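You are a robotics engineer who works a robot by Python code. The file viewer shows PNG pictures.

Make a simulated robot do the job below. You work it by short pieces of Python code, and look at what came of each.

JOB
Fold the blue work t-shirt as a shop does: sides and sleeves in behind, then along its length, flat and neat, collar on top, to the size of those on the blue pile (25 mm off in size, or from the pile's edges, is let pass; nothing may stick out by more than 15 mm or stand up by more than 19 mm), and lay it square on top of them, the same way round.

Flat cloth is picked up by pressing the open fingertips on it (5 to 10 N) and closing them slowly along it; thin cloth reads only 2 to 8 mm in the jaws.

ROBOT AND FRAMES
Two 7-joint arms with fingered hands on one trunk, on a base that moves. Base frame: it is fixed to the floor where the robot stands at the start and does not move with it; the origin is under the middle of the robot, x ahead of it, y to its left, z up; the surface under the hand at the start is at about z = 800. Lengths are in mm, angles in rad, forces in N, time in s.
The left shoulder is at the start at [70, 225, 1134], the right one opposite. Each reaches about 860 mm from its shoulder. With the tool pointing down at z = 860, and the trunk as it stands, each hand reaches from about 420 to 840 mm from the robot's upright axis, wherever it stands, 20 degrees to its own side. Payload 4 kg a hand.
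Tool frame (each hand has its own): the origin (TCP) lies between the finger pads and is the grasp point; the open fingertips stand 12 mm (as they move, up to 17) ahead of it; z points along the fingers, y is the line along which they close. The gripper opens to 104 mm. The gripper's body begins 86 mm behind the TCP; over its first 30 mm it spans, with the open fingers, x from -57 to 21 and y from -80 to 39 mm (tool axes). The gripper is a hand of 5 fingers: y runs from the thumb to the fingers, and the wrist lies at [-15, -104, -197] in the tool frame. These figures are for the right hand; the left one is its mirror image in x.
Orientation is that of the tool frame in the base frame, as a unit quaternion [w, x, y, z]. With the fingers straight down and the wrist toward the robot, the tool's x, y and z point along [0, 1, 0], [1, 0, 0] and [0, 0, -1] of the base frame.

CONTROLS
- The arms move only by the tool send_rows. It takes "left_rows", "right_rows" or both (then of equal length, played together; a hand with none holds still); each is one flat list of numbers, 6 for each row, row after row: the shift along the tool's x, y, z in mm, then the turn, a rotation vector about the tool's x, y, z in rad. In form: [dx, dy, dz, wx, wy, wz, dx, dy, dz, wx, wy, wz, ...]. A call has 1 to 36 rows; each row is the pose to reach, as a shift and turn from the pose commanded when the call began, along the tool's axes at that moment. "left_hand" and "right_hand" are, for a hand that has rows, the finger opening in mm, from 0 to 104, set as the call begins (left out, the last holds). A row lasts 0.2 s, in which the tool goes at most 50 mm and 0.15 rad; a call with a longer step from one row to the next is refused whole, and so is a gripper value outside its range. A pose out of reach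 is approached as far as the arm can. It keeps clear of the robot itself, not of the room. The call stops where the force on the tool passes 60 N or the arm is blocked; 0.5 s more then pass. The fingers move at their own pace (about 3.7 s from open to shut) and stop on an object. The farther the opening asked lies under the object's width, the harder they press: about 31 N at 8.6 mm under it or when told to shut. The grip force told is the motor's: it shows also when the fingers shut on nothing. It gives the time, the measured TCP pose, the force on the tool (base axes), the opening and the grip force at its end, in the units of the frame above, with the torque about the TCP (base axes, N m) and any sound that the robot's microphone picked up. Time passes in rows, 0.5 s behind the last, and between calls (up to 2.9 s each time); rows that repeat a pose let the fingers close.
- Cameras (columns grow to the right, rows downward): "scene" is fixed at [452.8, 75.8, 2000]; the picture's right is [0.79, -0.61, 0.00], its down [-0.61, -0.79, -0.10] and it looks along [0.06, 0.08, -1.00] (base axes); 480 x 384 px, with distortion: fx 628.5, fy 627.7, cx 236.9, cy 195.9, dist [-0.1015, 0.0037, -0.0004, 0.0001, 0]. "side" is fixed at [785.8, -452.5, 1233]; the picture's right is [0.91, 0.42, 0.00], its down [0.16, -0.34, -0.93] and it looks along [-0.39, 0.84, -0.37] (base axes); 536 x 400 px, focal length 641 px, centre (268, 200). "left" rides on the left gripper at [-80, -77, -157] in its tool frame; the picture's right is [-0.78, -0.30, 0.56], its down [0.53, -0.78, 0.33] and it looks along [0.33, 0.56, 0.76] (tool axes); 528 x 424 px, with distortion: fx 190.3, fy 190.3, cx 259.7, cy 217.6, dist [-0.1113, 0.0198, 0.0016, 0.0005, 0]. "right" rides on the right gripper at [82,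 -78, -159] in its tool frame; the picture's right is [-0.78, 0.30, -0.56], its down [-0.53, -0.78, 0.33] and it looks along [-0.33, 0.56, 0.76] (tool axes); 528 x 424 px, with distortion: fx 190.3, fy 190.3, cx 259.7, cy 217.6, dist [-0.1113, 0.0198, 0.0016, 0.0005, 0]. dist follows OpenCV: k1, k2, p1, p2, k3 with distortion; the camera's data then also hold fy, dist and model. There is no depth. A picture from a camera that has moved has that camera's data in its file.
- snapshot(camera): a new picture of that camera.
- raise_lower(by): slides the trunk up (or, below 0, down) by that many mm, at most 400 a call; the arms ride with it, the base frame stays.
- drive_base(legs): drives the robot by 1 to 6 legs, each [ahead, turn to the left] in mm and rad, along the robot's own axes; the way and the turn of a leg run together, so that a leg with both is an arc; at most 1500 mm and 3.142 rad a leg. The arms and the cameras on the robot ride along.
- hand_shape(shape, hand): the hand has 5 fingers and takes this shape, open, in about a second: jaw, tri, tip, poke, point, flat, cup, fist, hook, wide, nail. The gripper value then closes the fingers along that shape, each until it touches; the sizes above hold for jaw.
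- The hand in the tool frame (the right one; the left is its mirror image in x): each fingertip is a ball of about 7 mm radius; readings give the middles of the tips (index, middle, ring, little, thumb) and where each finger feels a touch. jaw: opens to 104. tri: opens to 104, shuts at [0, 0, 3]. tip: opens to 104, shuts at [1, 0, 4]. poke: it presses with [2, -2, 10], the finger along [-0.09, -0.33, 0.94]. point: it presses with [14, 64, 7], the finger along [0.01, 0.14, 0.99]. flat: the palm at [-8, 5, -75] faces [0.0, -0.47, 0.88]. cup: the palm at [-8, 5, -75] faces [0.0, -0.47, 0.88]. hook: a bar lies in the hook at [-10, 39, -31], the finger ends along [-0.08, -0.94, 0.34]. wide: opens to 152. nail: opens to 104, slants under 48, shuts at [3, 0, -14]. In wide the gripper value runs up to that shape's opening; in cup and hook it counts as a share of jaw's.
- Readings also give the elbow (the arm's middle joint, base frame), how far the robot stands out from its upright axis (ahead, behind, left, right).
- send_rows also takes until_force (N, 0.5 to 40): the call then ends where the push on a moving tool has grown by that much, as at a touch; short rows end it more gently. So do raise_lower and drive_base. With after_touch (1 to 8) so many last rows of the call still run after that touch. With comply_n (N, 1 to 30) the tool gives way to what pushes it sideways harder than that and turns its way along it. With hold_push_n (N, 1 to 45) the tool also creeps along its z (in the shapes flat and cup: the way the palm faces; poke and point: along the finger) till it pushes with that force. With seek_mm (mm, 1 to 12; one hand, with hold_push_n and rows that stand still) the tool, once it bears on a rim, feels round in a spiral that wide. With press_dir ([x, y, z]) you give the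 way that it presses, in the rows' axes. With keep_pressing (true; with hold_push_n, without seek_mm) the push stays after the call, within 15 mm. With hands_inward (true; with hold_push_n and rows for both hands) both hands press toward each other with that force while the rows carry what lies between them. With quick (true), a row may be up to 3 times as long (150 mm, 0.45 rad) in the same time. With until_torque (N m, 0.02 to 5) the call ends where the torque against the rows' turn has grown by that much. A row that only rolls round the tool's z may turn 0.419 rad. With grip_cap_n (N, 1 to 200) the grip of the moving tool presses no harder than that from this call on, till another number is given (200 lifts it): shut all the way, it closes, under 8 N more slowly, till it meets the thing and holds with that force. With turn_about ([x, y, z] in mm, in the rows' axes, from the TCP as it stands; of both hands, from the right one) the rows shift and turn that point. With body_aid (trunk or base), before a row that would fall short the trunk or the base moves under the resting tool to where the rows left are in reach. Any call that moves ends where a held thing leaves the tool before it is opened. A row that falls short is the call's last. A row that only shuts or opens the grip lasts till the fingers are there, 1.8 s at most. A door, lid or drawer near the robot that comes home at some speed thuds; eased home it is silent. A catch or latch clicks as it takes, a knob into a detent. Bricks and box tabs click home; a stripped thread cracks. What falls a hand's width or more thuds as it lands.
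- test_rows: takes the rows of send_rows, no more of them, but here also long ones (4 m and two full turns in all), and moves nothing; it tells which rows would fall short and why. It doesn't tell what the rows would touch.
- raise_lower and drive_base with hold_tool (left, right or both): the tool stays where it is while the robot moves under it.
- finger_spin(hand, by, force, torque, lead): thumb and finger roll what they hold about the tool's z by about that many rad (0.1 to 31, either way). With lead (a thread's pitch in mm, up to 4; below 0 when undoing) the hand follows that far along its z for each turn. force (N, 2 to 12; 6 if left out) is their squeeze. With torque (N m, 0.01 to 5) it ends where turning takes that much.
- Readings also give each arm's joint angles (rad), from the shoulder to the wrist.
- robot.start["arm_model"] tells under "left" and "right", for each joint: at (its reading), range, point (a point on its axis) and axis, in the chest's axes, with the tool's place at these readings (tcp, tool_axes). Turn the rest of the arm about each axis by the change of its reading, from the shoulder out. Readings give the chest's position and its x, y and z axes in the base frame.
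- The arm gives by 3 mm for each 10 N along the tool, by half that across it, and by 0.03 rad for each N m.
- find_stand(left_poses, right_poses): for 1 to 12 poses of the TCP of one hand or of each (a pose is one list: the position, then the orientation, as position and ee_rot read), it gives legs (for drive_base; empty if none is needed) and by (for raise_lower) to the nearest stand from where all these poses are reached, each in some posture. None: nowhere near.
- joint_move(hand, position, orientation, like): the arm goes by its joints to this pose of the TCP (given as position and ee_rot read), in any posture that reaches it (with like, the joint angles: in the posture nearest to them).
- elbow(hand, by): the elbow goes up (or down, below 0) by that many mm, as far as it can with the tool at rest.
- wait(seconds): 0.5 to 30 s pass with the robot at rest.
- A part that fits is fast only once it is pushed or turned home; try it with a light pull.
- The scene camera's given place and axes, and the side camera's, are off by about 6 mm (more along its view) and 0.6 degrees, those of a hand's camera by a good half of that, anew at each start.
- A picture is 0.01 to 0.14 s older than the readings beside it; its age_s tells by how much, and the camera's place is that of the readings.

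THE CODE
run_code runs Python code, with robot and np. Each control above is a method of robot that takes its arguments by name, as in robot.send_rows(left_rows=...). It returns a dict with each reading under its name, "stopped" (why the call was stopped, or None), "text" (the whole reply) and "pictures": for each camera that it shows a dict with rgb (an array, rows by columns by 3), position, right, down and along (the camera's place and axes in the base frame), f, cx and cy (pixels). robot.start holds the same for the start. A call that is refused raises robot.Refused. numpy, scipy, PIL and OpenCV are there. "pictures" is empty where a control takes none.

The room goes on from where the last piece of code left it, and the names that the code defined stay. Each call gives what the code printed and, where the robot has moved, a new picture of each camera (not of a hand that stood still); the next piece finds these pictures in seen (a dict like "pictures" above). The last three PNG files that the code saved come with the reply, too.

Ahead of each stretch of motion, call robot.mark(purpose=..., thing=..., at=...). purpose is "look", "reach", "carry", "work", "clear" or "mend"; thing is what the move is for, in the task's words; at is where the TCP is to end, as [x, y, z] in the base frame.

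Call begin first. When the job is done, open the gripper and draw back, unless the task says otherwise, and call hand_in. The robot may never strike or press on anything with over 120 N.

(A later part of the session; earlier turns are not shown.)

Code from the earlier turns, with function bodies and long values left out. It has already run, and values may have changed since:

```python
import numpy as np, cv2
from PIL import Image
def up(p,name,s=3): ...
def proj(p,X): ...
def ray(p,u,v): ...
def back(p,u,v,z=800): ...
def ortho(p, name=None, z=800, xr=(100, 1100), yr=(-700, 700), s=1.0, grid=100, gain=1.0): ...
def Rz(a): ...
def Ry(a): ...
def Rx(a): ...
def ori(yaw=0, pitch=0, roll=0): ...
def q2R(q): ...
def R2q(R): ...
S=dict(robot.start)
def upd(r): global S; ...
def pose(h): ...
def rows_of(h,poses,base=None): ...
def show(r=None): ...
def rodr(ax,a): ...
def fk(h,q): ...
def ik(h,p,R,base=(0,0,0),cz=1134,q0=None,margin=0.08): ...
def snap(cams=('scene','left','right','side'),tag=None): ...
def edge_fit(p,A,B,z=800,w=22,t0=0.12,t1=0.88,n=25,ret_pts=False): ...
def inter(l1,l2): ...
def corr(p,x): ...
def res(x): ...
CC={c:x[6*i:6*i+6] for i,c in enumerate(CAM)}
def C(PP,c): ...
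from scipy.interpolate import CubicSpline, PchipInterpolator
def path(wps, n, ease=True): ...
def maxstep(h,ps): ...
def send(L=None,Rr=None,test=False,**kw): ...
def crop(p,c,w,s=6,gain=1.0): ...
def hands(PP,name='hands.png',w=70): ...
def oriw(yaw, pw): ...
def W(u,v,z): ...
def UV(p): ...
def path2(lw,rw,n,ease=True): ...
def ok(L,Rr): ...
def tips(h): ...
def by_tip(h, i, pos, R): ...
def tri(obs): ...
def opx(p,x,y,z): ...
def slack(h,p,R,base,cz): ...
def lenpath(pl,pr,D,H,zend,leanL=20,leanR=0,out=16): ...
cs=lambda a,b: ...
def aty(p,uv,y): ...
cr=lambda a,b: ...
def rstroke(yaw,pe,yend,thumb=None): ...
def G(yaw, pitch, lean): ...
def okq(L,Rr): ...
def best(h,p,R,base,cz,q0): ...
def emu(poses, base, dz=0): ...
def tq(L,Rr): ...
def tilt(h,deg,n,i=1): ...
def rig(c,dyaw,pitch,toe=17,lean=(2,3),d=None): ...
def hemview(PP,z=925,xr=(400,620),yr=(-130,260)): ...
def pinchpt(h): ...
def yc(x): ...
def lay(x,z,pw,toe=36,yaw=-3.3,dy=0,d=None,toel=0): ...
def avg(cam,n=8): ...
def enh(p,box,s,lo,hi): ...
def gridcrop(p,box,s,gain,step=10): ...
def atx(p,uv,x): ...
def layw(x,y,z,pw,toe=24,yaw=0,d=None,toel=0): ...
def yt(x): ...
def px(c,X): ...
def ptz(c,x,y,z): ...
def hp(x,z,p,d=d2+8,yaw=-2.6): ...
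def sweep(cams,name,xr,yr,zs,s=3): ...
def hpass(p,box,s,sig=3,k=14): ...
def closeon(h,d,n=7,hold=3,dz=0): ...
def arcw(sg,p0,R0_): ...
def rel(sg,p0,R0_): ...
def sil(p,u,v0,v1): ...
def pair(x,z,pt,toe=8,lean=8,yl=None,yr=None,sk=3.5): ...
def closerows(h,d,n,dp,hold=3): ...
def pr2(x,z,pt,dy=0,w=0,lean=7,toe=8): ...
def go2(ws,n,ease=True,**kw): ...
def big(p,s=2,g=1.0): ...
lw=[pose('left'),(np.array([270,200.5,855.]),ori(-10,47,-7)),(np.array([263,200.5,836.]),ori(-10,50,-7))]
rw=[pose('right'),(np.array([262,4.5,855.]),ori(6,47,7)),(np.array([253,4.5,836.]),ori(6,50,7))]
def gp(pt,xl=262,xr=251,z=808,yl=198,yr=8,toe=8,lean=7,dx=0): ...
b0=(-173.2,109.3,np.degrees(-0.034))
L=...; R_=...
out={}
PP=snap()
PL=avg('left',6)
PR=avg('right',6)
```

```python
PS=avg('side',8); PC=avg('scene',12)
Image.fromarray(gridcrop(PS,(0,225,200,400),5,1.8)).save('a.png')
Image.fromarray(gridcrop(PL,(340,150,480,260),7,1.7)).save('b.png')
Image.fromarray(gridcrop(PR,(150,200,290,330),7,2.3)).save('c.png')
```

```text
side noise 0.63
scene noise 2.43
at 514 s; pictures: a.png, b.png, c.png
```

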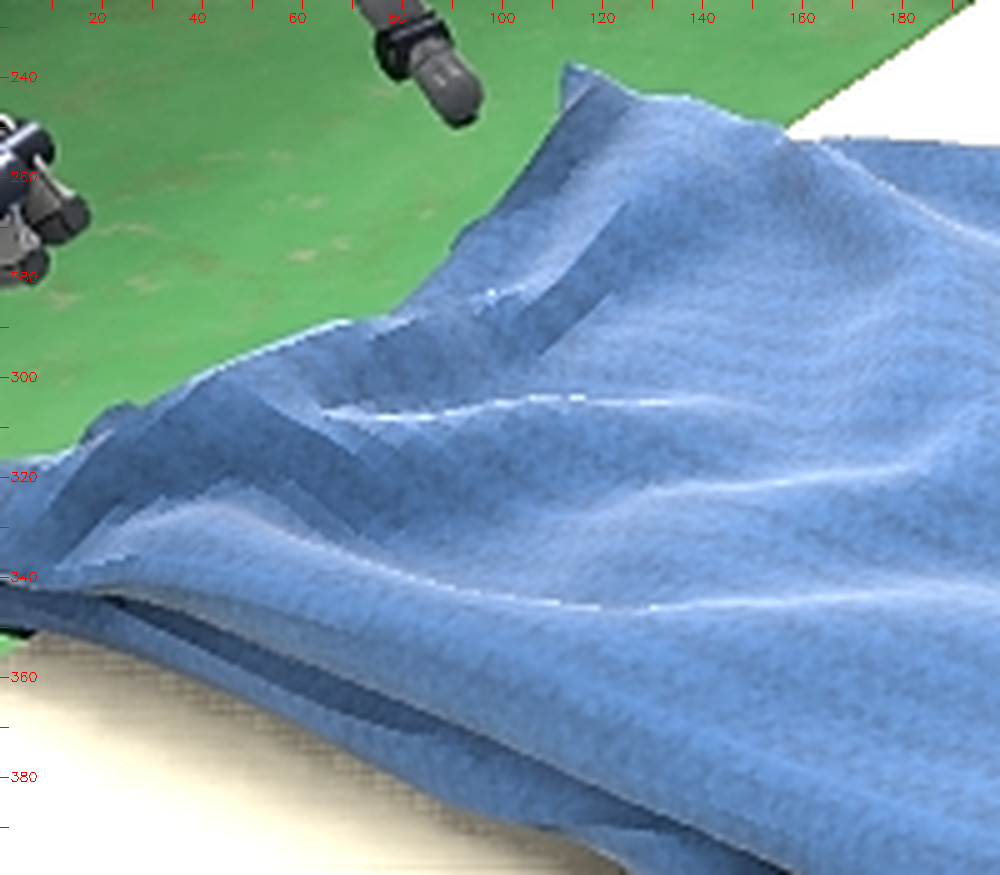

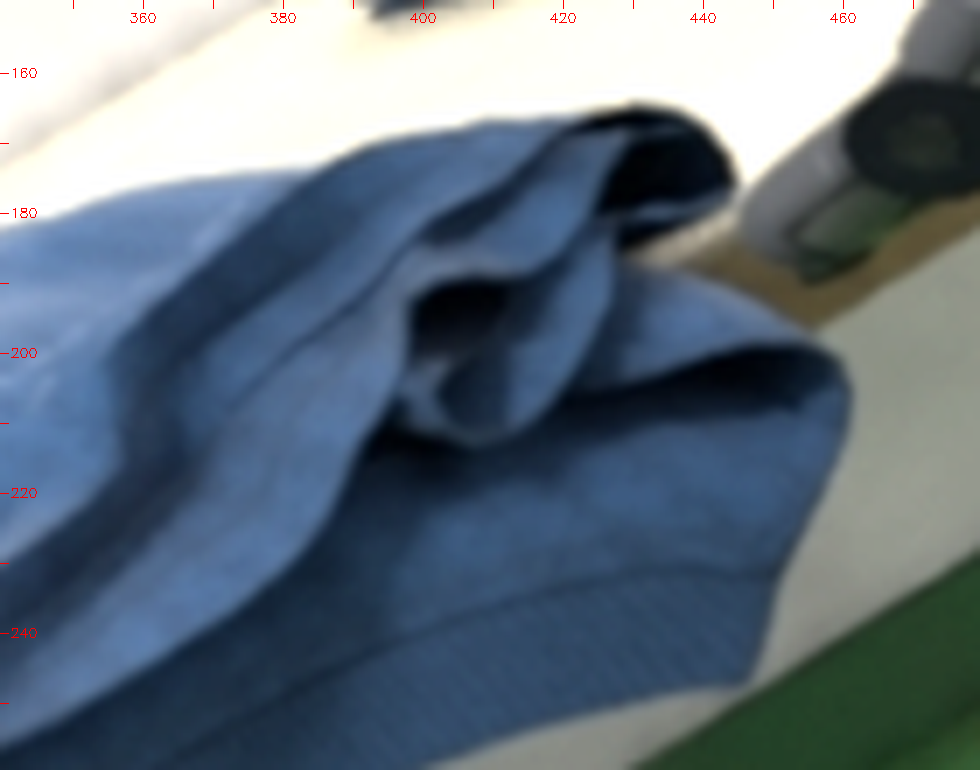

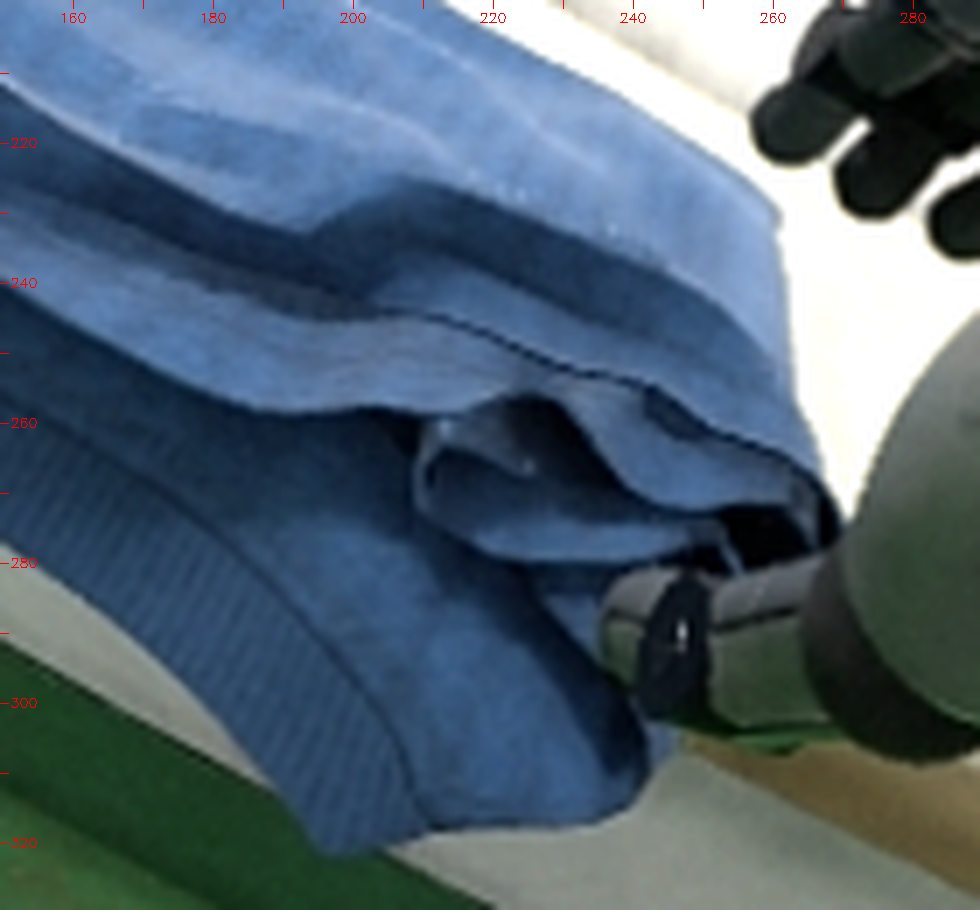

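```python
A=corr(PL,CC['left']); B=corr(PR,CC['right']); D=corr(PS,CC['side'])
for n,a,b in [('R hem corner',(444,176),(268,273)),('R front edge mid',(386,197),(222,249)),('R back edge peak',(401,190),(226,256)),('R flap tip',(397,205),(209,266)),('R flap low',(409,213),(222,279)),('Rsh',(461,206),(241,309)),('Rcol',(446,247),(197,321)),('Lcol',(329,315),(85,254)),('Lcolb',(316,313),(81,241)),('Lsh',(281,312),(59,209)),('L flap tip',(316,274),(118,216)),('L flap seam',(300,275),(102,219)),('front edge step',(356,215),(193,233))]:
    print(n,tri([(A,a),(B,b)]))
print('L hem corner',tri([(B,(80,164)),(D,(114,237))]),tri([(A,(256,277)),(B,(80,164))]))
for h in('left','right'): print(h,np.round(tips(h),0),S[h+'_fingertips'])
ortho(corr(PC,CC['scene']),'a.png',z=820,xr=(190,400),yr=(-70,270),s=3,grid=50,gain=1.6)
```

```text
R hem corner (array([235.4, -16.7, 830.1]), [7.9, 7.9])
R front edge mid (array([265.2,  38.3, 827. ]), [0.5, 0.5])
R back edge peak (array([241.7,  32. , 831.5]), [1.4, 1.4])
R flap tip (array([241.8,  42.8, 815.5]), [4.9, 4.9])
R flap low (array([268.2,  18.4, 791.2]), [0.7, 0.7])
Rsh (array([224.8, -10.6, 789.1]), [2.0, 2.0])
Rcol (array([225. ,  23.8, 754.6]), [0.7, 0.7])
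Lcol (array([246.1, 174.3, 744.3]), [0.7, 0.7])
Lcolb (array([248.9, 186.6, 753.8]), [0.3, 0.3])
Lsh (array([243.5, 220.6, 779.6]), [1.8, 1.8])
L flap tip (array([253.8, 162.2, 799. ]), [2.8, 2.8])
L flap seam (array([257.7, 178.4, 795.1]), [7.6, 7.6])
front edge step (array([274.1,  79.1, 824.2]), [1.2, 1.2])
L hem corner (array([240.7, 217.1, 836.1]), [0.2, 0.2]) (array([247.8, 223.3, 833.2]), [0.5, 0.5])
left [[256. 188. 885.]
 [260. 204. 883.]
 [262. 220. 886.]
 [259. 238. 894.]
 [207. 202. 826.]] [[-5.5, 38.9, 4.0], [11.0, 38.1, 4.1], [26.9, 39.4, -0.1], [42.2, 42.0, -12.0], [-0.5, -39.6, 2.4]]
right [[248.  18. 885.]
 [252.   1. 883.]
 [253. -16. 885.]
 [248. -33. 894.]
 [198.   7. 826.]] [[6.0, 38.8, 4.1], [-10.9, 38.5, 4.4], [-27.8, 39.5, 0.8], [-42.7, 42.1, -11.9], [1.0, -39.6, 2.6]]
at 514 s; pictures: a.png
```

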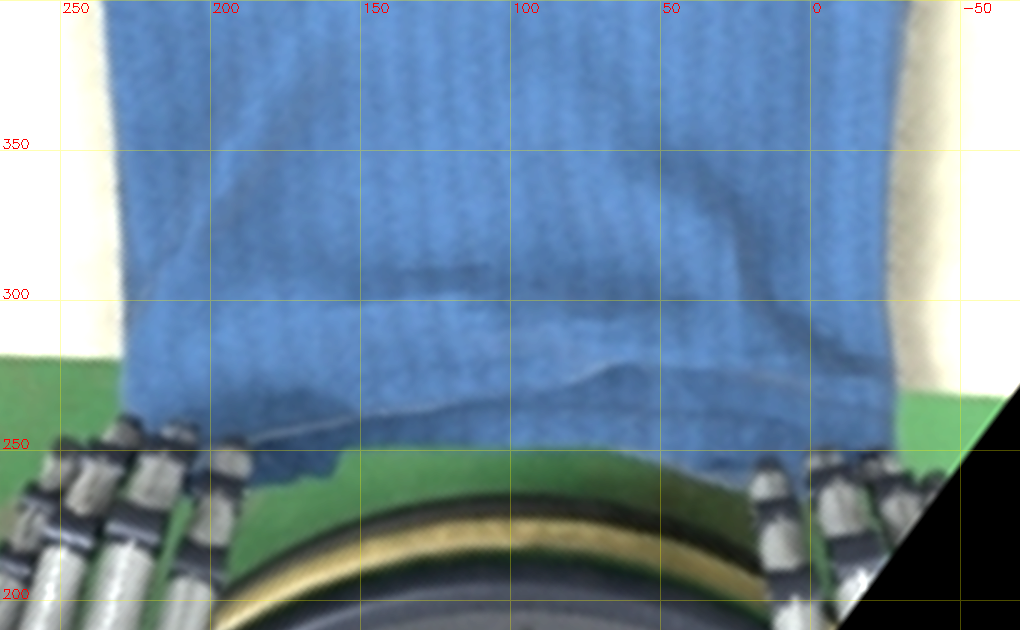

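```python
robot.mark(purpose='reach',thing='shoulders of the folded t-shirt, all layers',at=[270,204,810])
def byth(h,th,pt,op,toe=8,lean=7,yaw=-2.5):
    s=-1 if h=='left' else 1
    R=ori(yaw+s*toe,pt,s*lean)
    return (np.array(th,float)-R@np.array([0,-(8+op/2),2.3]),R)
lw=[pose('left'),byth('left',(208,204,790),70,90),byth('left',(218,205,748),86,104),byth('left',(243,205,741),88,104),byth('left',(264,205,745),88,104)]
rw=[pose('right'),byth('right',(196,4,795),70,90),byth('right',(200,1,760),86,104),byth('right',(225,1,753),88,104),byth('right',(250,1,757),88,104)]
L,R_=path2(lw,rw,14)
if ok(L,R_): r=send(L,R_,left_hand=104,right_hand=104)
for h in('left','right'): print(h,np.round(tips(h),0))
PL=avg('left',6); PR=avg('right',6)
Image.fromarray(np.vstack([gridcrop(PL,(228,100,528,360),3,1.6),gridcrop(PR,(0,100,300,360),3,2.2)])).save('c.png')
```

```text
['every row is in reach'] [(np.float64(16.2), 0.078), (np.float64(16.1), 0.078)]
stopped: None t 517.0 base [-173.2, 109.3, -0.034] chest [-172.7, 110.7, 1270.5]
left [264.2, 205.0, 804.9] ypr [-13.2  87.8  -4.4] F [-0.8, 3.5, -0.6] w 99.2 gf 0.1 elbow [22.0, 427.0, 976.0]
right [250.0, 0.2, 817.3] ypr [11.8 88.2  0.8] F [0.5, -5.1, 1.0] w 100.6 gf 0.1 elbow [-2.0, -222.0, 977.0]
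left [[267. 197. 864.]
 [274. 213. 863.]
 [276. 230. 863.]
 [262. 250. 860.]
 [264. 205. 746.]]
right [[253.   7. 875.]
 [258. -10. 876.]
 [258. -27. 877.]
 [242. -45. 875.]
 [250.   1. 757.]]
left noise 3.58
right noise 3.08
at 520 s; pictures: scene, right, left, side, c.png
```

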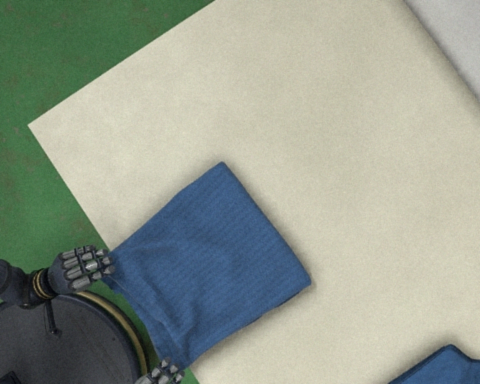

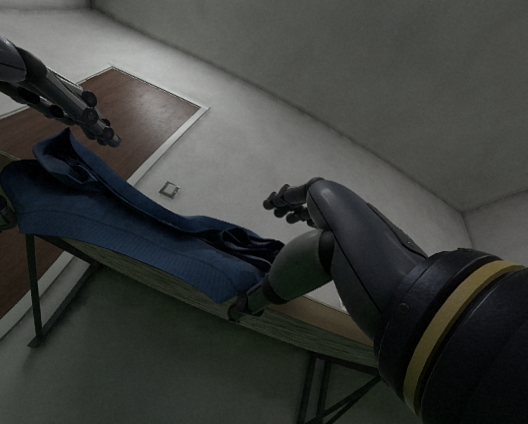

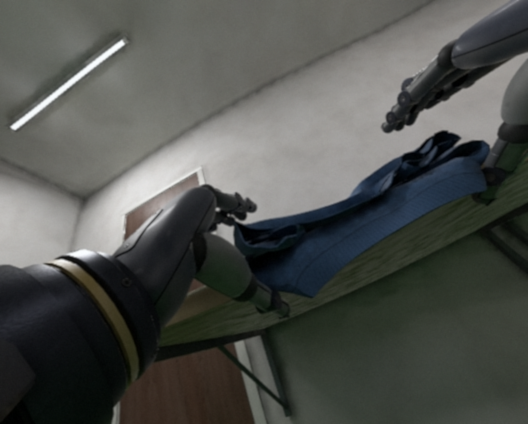

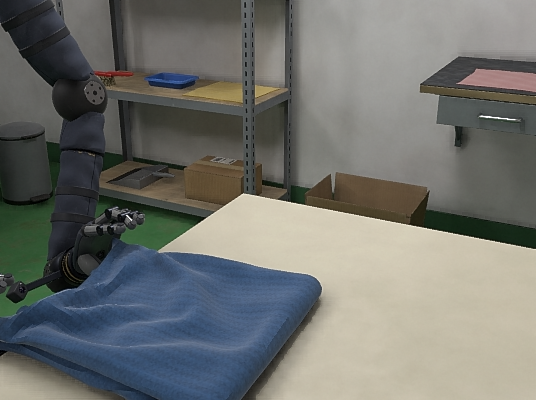

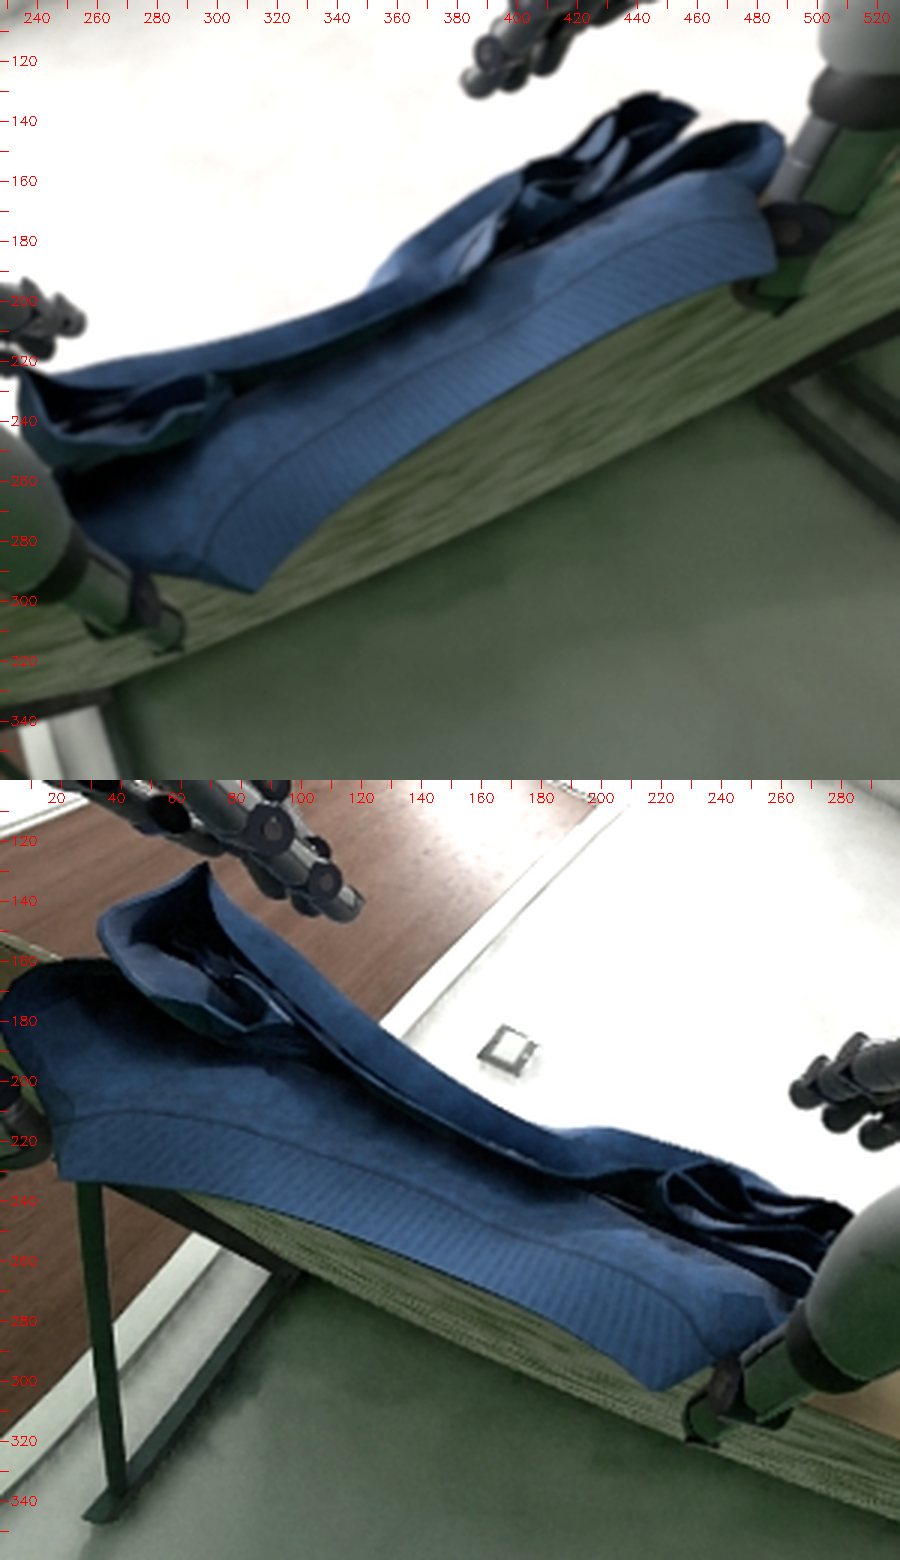

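```python
def thpath(h,pts,n,op0,op1,pts_p):
    P=np.array(pts,float); s=np.r_[0,np.cumsum(np.linalg.norm(np.diff(P,axis=0),axis=1))]; s/=s[-1]
    f=PchipInterpolator(s,P,axis=0); out=[]
    for k in range(1,n+1):
        t=k/n; op=max(op1,op0-28*0.2*k)
        out.append(byth(h,f(t),np.interp(t,s,pts_p),op))
    return out
L=thpath('left',[(264,205,746),(253,205,765),(249,205,784),(257,204,792),(266,204,794)],10,100,56,[88,88,88,85,80])
R_=thpath('right',[(250,1,757),(241,1,772),(239,1,786),(246,2,792),(255,2,794)],10,100,56,[88,88,88,85,80])
if ok(L,R_): r=send(L,R_,left_hand=56,right_hand=56)
for h in('left','right'): print(h,np.round(tips(h),0),S[h+'_touch'])
PL=avg('left',6); PR=avg('right',6)
Image.fromarray(np.vstack([gridcrop(PL,(228,100,528,330),3,1.6),gridcrop(PR,(0,100,300,330),3,2.2)])).save('c.png')
```

```text
['every row is in reach'] [(np.float64(8.5), 0.059), (np.float64(6.9), 0.047)]
stopped: None t 525.9 base [-173.2, 109.3, -0.034] chest [-173.4, 110.8, 1270.4]
left [268.4, 203.5, 829.9] ypr [-9.1 80.1 -8.5] F [-2.8, 2.8, 0.1] w 56.0 gf 0.2 elbow [32.0, 474.0, 1000.0]
right [258.5, 3.0, 830.3] ypr [ 5.6 80.1  6.9] F [-0.7, -5.3, -1.6] w 53.9 gf 0.0 elbow [1.0, -256.0, 992.0]
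left [[276. 197. 864.]
 [282. 212. 863.]
 [282. 229. 864.]
 [276. 245. 868.]
 [265. 203. 794.]] [None, None, None, None, [5.1, -38.8, 11.1]]
right [[267.  10. 864.]
 [270.  -6. 864.]
 [272. -24. 864.]
 [262. -40. 868.]
 [255.   3. 795.]] [None, [-10.2, 2.6, 11.7], None, None, None]
left noise 4.74
right noise 2.7
at 526 s; pictures: scene, right, left, side, c.png
```

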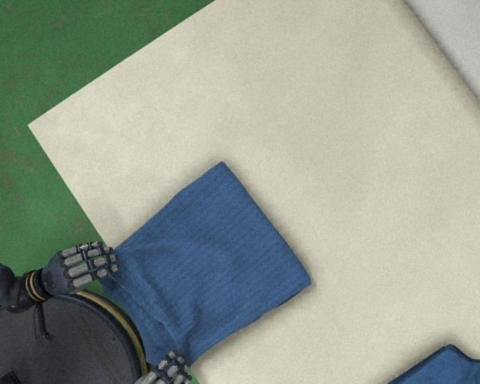

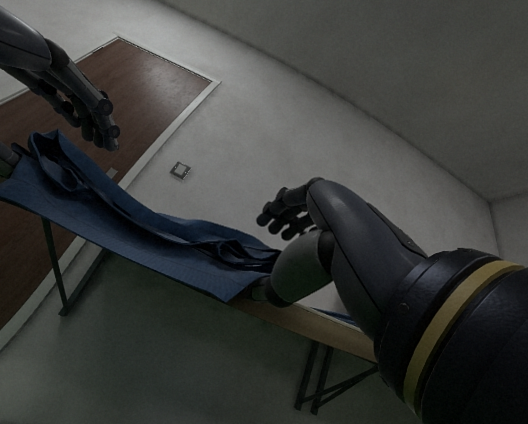

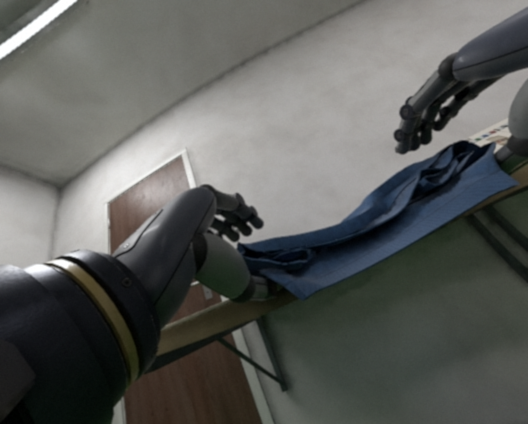

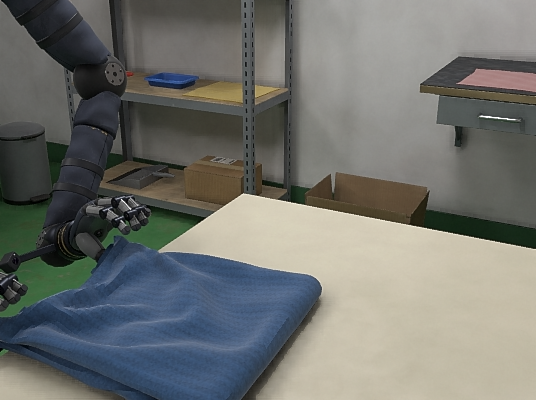

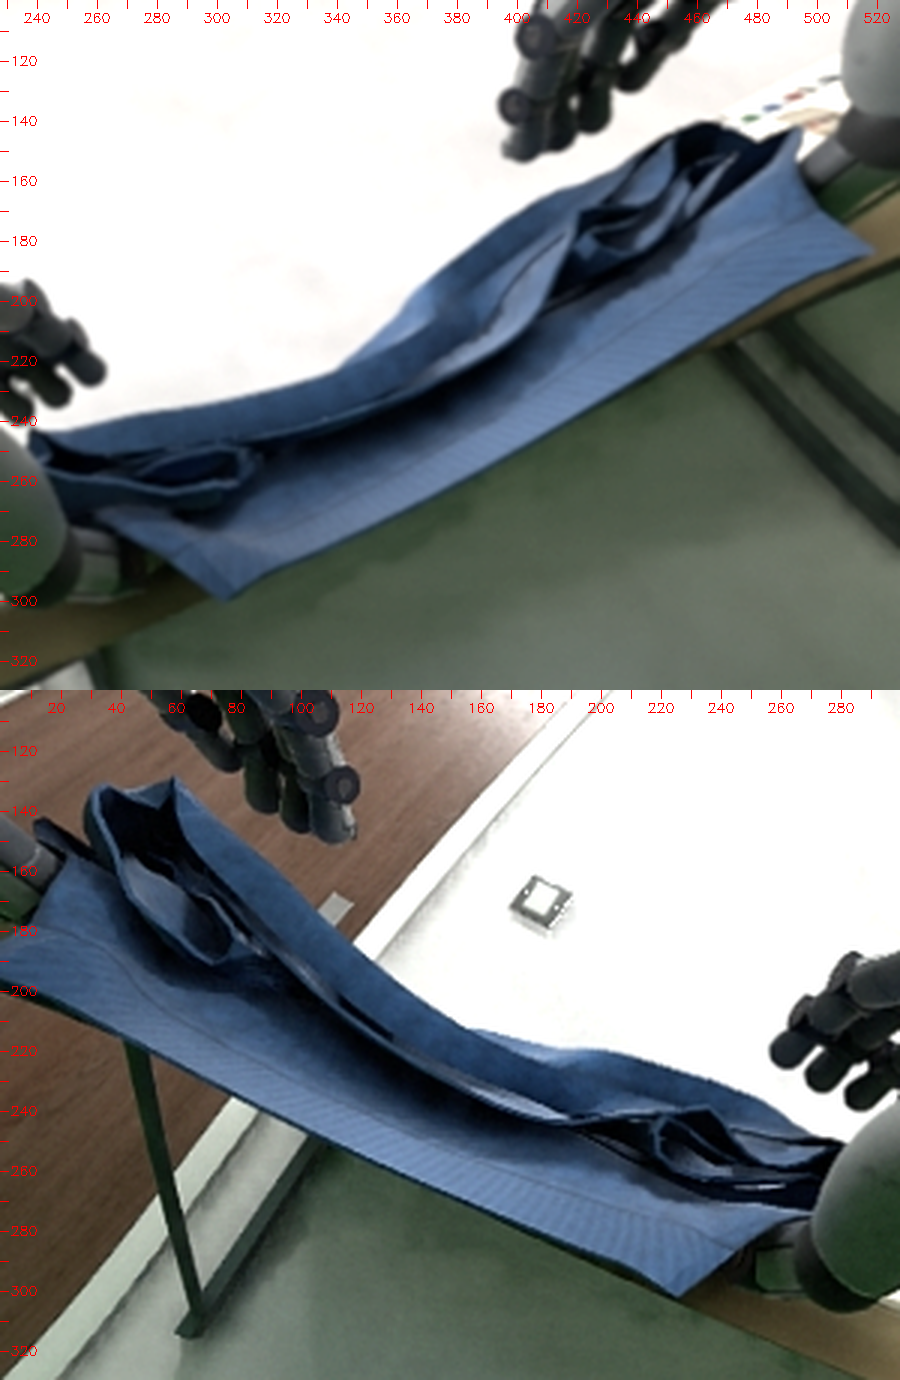

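```python
def cl(h,a,b,p0,p1,op0,n=14):
    out=[]
    for k in range(1,n+1):
        t=0.2*k; op=max(0,op0-28*t); s=min(1,t/0.8); s=s*s*(3-2*s); u=min(1,t/1.8)
        out.append(byth(h,np.array(a,float)*(1-u)+np.array(b,float)*u,p0+(p1-p0)*s,op))
    return out
L=cl('left',(264.5,203,795),(265,203,805),80,65,56); R_=cl('right',(255,3,795),(255.5,3,805),80,57,54)
if ok(L,R_): r=send(L,R_,left_hand=0,right_hand=0)
for h in('left','right'): print(h,np.round(tips(h),0),r.get(h+'_touch'))
PL=avg('left',6); PR=avg('right',6); PS=avg('side',4)
Image.fromarray(np.vstack([gridcrop(PL,(228,100,528,330),3,1.6),gridcrop(PR,(0,100,300,330),3,2.2)])).save('c.png')
Image.fromarray(gridcrop(PS,(0,200,340,400),3,1.8)).save('a.png')
```

```text
['every row is in reach'] [(np.float64(3.0), 0.09), (np.float64(4.2), 0.138)]
stopped: None t 529.3 base [-173.2, 109.3, -0.034] chest [-173.3, 110.8, 1270.5]
left [268.2, 202.9, 815.2] ypr [-10.8  65.8  -6.7] F [2.5, 3.1, 4.0] w 0.0 gf 31.0 elbow [30.0, 502.0, 1015.0]
right [258.6, 2.8, 815.3] ypr [ 5.5 57.5  6.9] F [2.1, -3.8, 6.8] w 0.0 gf 30.8 elbow [-2.0, -301.0, 1018.0]
left [[273. 196. 818.]
 [278. 209. 819.]
 [278. 230. 815.]
 [271. 247. 820.]
 [266. 202. 802.]] None
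right [[266.  11. 819.]
 [269.  -6. 819.]
 [266. -24. 814.]
 [257. -42. 819.]
 [254.   3. 803.]] None
left noise 3.88
right noise 3.1
side noise 0.56
at 533 s; pictures: scene, right, left, side, c.png, a.png
```

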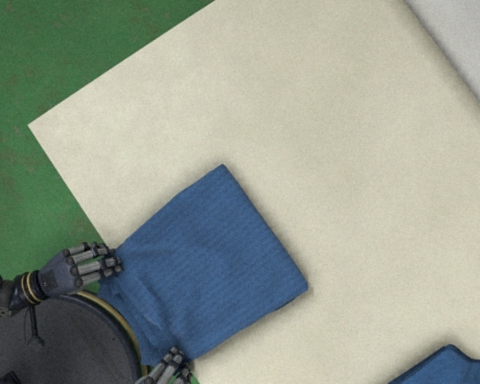

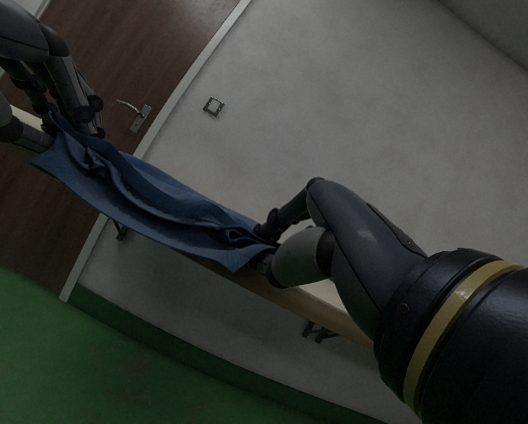

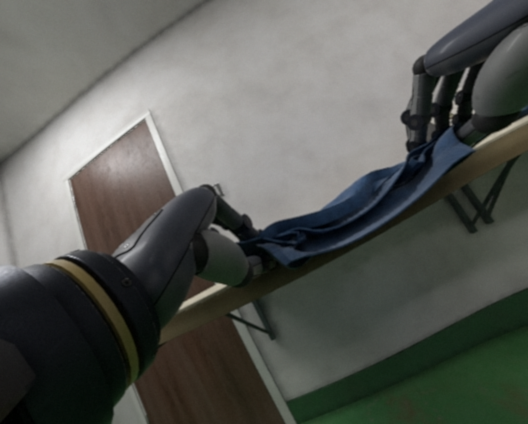

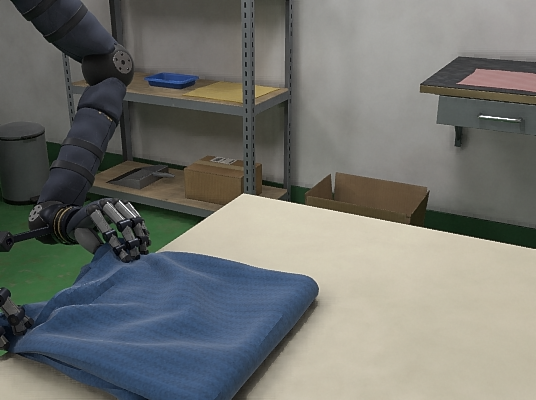

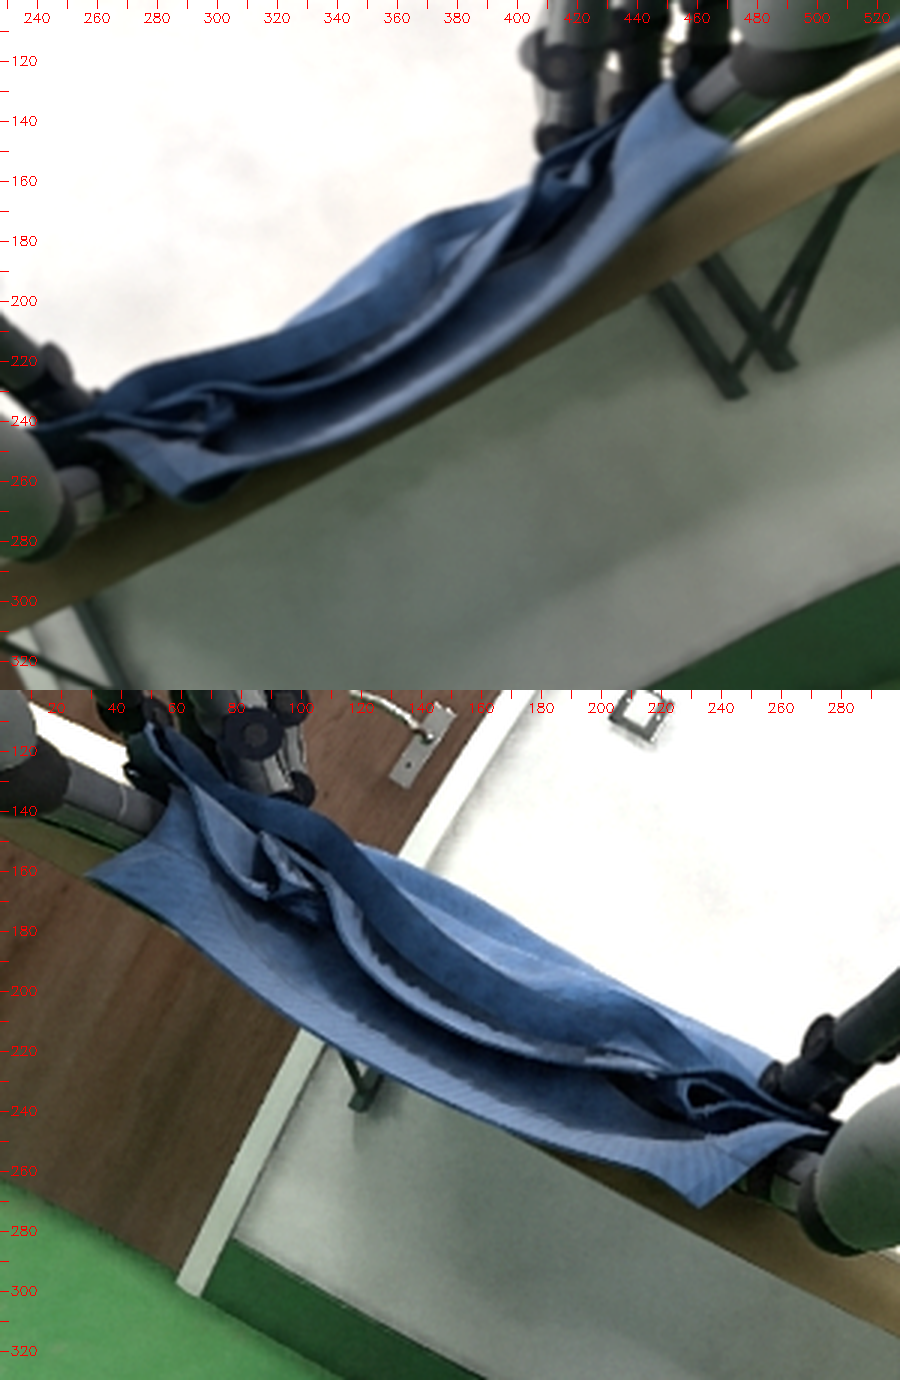

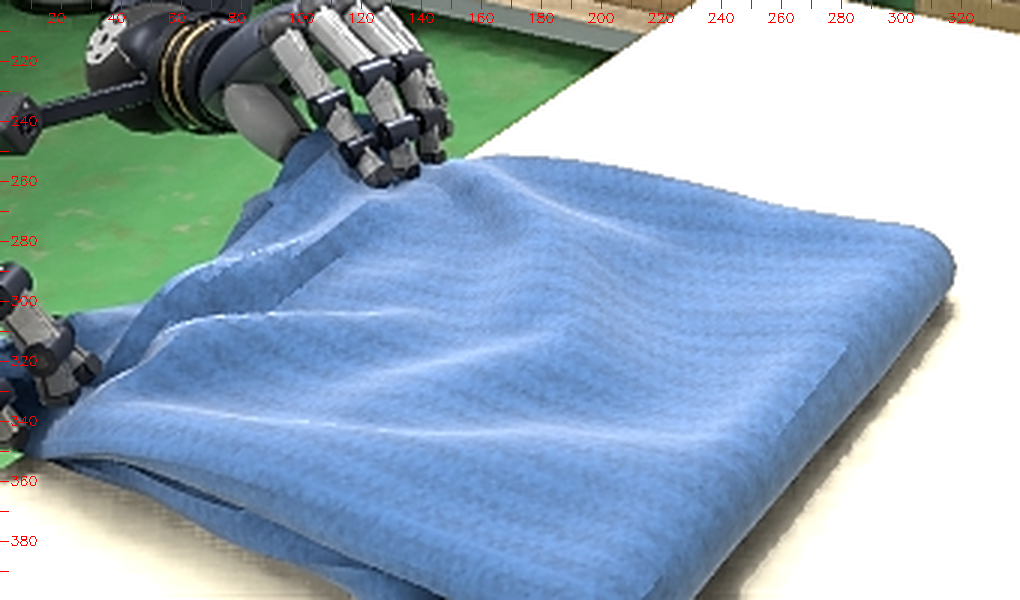

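```python
def pp(x,z,pt,yaw=-2.0,dy=0,w=101.5,toe=8,lean=7,yy=None):
    c=np.array([x,(yc(x) if yy is None else yy)+dy,z]); v=Rz(yaw)@np.array([0,w,0])
    return (c+v,ori(yaw-toe,pt,-lean)),(c-v,ori(yaw+toe,pt,lean))
b0=S['robot x, y, heading']; cz0=S['chest position'][2]
lay=[pp(420,1165,0),pp(362,1150,0),pp(375,1115,-4),pp(440,1070,-12),pp(510,1010,-20),pp(570,940,-28),pp(610,885,-35),pp(632,862,-40),pp(700,870,-40)]
for bx in (-60,-20,15):
  for cz in (1200,1280,1360,1440):
    L=emu([w[0] for w in lay],(bx,-375,-2),cz-cz0); R_=emu([w[1] for w in lay],(bx,-375,-2),cz-cz0)
    print(bx,cz,[t[:170] for t in tq(L,R_)][:2])
```

```text
-60 1200 ['left hand would fall short: row 7, 8, 9 (row 7: the arm is stretched; short by 12.0 mm and 0.017 rad; no clear posture reaches the last pose from here; it does with the b', 'right hand would fall short: row 7, 8, 9 (row 7: the arm is stretched; short by 4.0 mm and 0.0 rad; no clear posture reaches the last pose from here; it does with the bas']
-60 1280 ['left hand would fall short: row 7, 8, 9 (row 7: the arm is stretched; short by 26.0 mm and 0.052 rad; no clear posture reaches the last pose from here; it does with the b', 'right hand would fall short: row 7, 8, 9 (row 7: the arm is stretched; short by 17.0 mm and 0.035 rad; no clear posture reaches the last pose from here; it does with the ']
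-60 1360 ['left hand would fall short: row 7, 8, 9 (row 7: the arm is stretched; short by 45.0 mm and 0.087 rad; no clear posture reaches the last pose from here; it does with the b', 'right hand would fall short: row 7, 8, 9 (row 7: the arm is stretched; short by 38.0 mm and 0.052 rad; no clear posture reaches the last pose from here; it does with the ']
-60 1440 ['left hand would fall short: row 7, 8, 9 (row 7: joint 4 at its end (1 is at the shoulder); short by 70.0 mm and 0.14 rad; no clear posture reaches the last pose from here', 'right hand would fall short: row 7, 8, 9 (row 7: the arm is stretched; short by 64.0 mm and 0.105 rad; no clear posture reaches the last pose from here; it does with the ']
-20 1200 ['left hand would fall short: row 1, 2, 3, 8, 9 (row 1: joint 4 at its end (1 is at the shoulder); short by 200.0 mm and 0.541 rad; no clear posture reaches the last pose f', 'right hand would fall short: row 1, 2, 3, 4, 8, 9 (row 1: joint 4 at its end (1 is at the shoulder); short by 214.0 mm and 0.524 rad; no clear posture reaches the last po']
-20 1280 ['left hand would fall short: row 8, 9 (row 8: the arm is stretched; short by 27.0 mm and 0.07 rad; no clear posture reaches the last pose from here; it does with the base ', 'right hand would fall short: row 1, 2, 8, 9 (row 1: joint 4 at its end (1 is at the shoulder); short by 118.0 mm and 0.332 rad; no clear posture reaches the last pose fro']
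-20 1360 ['left hand would fall short: row 7, 8, 9 (row 7: the arm is stretched; short by 16.0 mm and 0.035 rad; no clear posture reaches the last pose from here; it does with the b', 'right hand would fall short: row 2, 7, 8, 9 (row 2: joint 4 at its end (1 is at the shoulder); short by 16.0 mm and 0.0 rad; no clear posture reaches the last pose from h']
-20 1440 ['left hand would fall short: row 7, 8, 9 (row 7: the arm is stretched; short by 43.0 mm and 0.087 rad; no clear posture reaches the last pose from here; it does with the b', 'right hand would fall short: row 7, 8, 9 (row 7: the arm is stretched; short by 35.0 mm and 0.052 rad; no clear posture reaches the last pose from here; it does with the ']
15 1200 ['left hand would fall short: row 1, 2, 3, 4, 9 (row 1: joint 4 at its end (1 is at the shoulder); short by 222.0 mm and 0.593 rad; no clear posture reaches the last pose f', 'right hand would fall short: row 1, 2, 3, 4, 5, 9 (row 1: joint 4 at its end (1 is at the shoulder); short by 234.0 mm and 0.559 rad; no clear posture reaches the last po']
15 1280 ['left hand would fall short: row 1, 2, 3, 4, 8, 9 (row 1: joint 4 at its end (1 is at the shoulder); short by 149.0 mm and 0.506 rad; no clear posture reaches the last pos', 'right hand would fall short: row 1, 2, 3, 4, 9 (row 1: joint 4 at its end (1 is at the shoulder); short by 161.0 mm and 0.471 rad; no clear posture reaches the last pose ']
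15 1360 ['left hand would fall short: row 2, 8, 9 (row 2: joint 4 at its end (1 is at the shoulder); short by 31.0 mm and 0.0 rad; no clear posture reaches the last pose from here;', 'right hand would fall short: row 1, 2, 3, 8, 9 (row 1: joint 4 at its end (1 is at the shoulder); short by 85.0 mm and 0.314 rad; no clear posture reaches the last pose f']
15 1440 ['left hand would fall short: row 2, 7, 8, 9 (row 2: joint 4 at its end (1 is at the shoulder); short by 11.0 mm and 0.0 rad; no clear posture reaches the last pose from he', 'right hand would fall short: row 2, 7, 8, 9 (row 2: joint 4 at its end (1 is at the shoulder); short by 35.0 mm and 0.0 rad; no clear posture reaches the last pose from h']
at 534 s; pictures: scene, side
```

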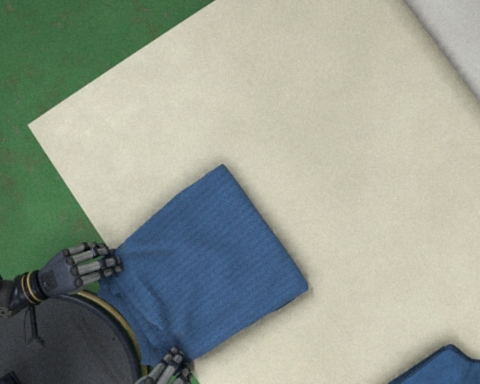

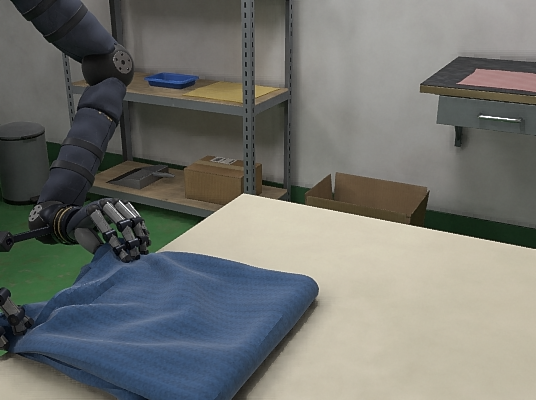

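```python
A_=[pp(460,1175,0),pp(400,1165,0),pp(350,1150,0),pp(365,1115,-4),pp(440,1070,-12),pp(510,1010,-20),pp(540,975,-24)]
B_=[pp(510,1010,-20),pp(570,940,-28),pp(610,885,-35),pp(632,862,-42),pp(700,875,-45),pp(700,960,-30)]
for bx,lay in ((-90,A_),(-120,A_),(70,B_),(100,B_),(130,B_)):
  for cz in (1270,1340):
    L=emu([w[0] for w in lay],(bx,-380,-2),cz-cz0); R_=emu([w[1] for w in lay],(bx,-380,-2),cz-cz0)
    print(bx,cz,[t[:130] for t in tq(L,R_)][:2])
def pq(x,z,pt,w=101,yaw=-2.75): return pp(x,z,pt,yaw=yaw,w=w,yy=103-0.025*(x-263))
ws=[pq(272,860,54),pq(292,930,38),pq(325,1020,20,102),pq(355,1105,6,102.5),pq(372,1178,-3,102.5)]
L,R_=path2([pose('left')]+[w[0] for w in ws],[pose('right')]+[w[1] for w in ws],20)
print(ok(L,R_))
```

```text
-90 1270 ['every row is in reach']
-90 1340 ['every row is in reach']
-120 1270 ['every row is in reach']
-120 1340 ['every row is in reach']
70 1270 ['left hand would fall short: row 5 (row 5: the arm is stretched; short by 28.0 mm and 0.017 rad; another posture of the arm reaches', 'right hand would fall short: row 5 (row 5: the arm is stretched; short by 19.0 mm and 0.017 rad; another posture of the arm reache']
70 1340 ['left hand would fall short: row 5, 6 (row 5: the arm is stretched; short by 53.0 mm and 0.035 rad; another posture of the arm reac', 'right hand would fall short: row 5 (row 5: the arm is stretched; short by 43.0 mm and 0.035 rad; another posture of the arm reache']
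100 1270 ['every row is in reach']
100 1340 ['left hand would fall short: row 5 (row 5: the arm is stretched; short by 26.0 mm and 0.017 rad; another posture of the arm reaches', 'right hand would fall short: row 5 (row 5: the arm is stretched; short by 15.0 mm and 0.017 rad; another posture of the arm reache']
130 1270 ['every row is in reach']
130 1340 ['every row is in reach']
['every row is in reach'] [(np.float64(23.7), 0.083), (np.float64(23.7), 0.083)]
True
at 534 s; pictures: scene, side
```

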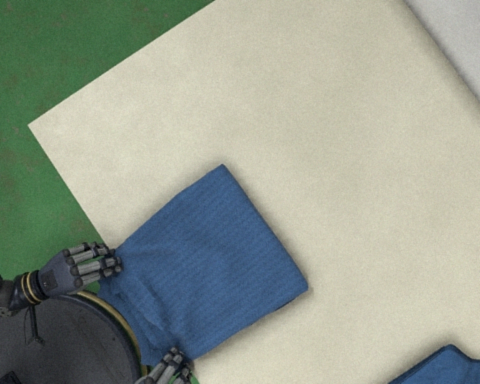

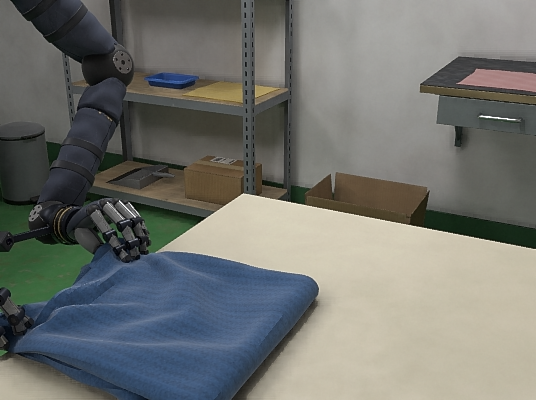

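```python
robot.mark(purpose='carry',thing='folded blue work t-shirt to the blue pile',at=[632,-326,862])
ws=[pq(272,860,54),pq(292,930,38),pq(322,1020,20,101.5),pq(345,1105,6,102),pq(350,1175,-3,102)]
L,R_=path2([pose('left')]+[w[0] for w in ws],[pose('right')]+[w[1] for w in ws],22)
if ok(L,R_): r=send(L,R_)
PP=snap()
Image.fromarray(big(PP['side'],2,1.4)).save('a.png')
PL=avg('left',4); PR=avg('right',4)
Image.fromarray(np.vstack([gridcrop(PL,(228,80,528,340),3,1.6),gridcrop(PR,(0,80,300,340),3,2.2)])).save('c.png')
```

```text
['every row is in reach'] [(np.float64(21.1), 0.073), (np.float64(21.1), 0.073)]
stopped: None t 539.0 base [-173.2, 109.3, -0.034] chest [-172.2, 110.7, 1270.3]
left [358.1, 202.3, 1172.2] ypr [-10.9  -3.6  -6.9] F [-0.5, -0.5, -0.9] w 0.0 gf 30.7 elbow [166.0, 535.0, 1285.0]
right [348.1, -1.9, 1171.1] ypr [ 5.2 -3.4  7.1] F [-0.4, 0.9, 1.0] w 0.0 gf 31.1 elbow [152.0, -318.0, 1257.0]
left noise 3.92
right noise 3.52
at 540 s; pictures: scene, right, left, side, a.png, c.png
```

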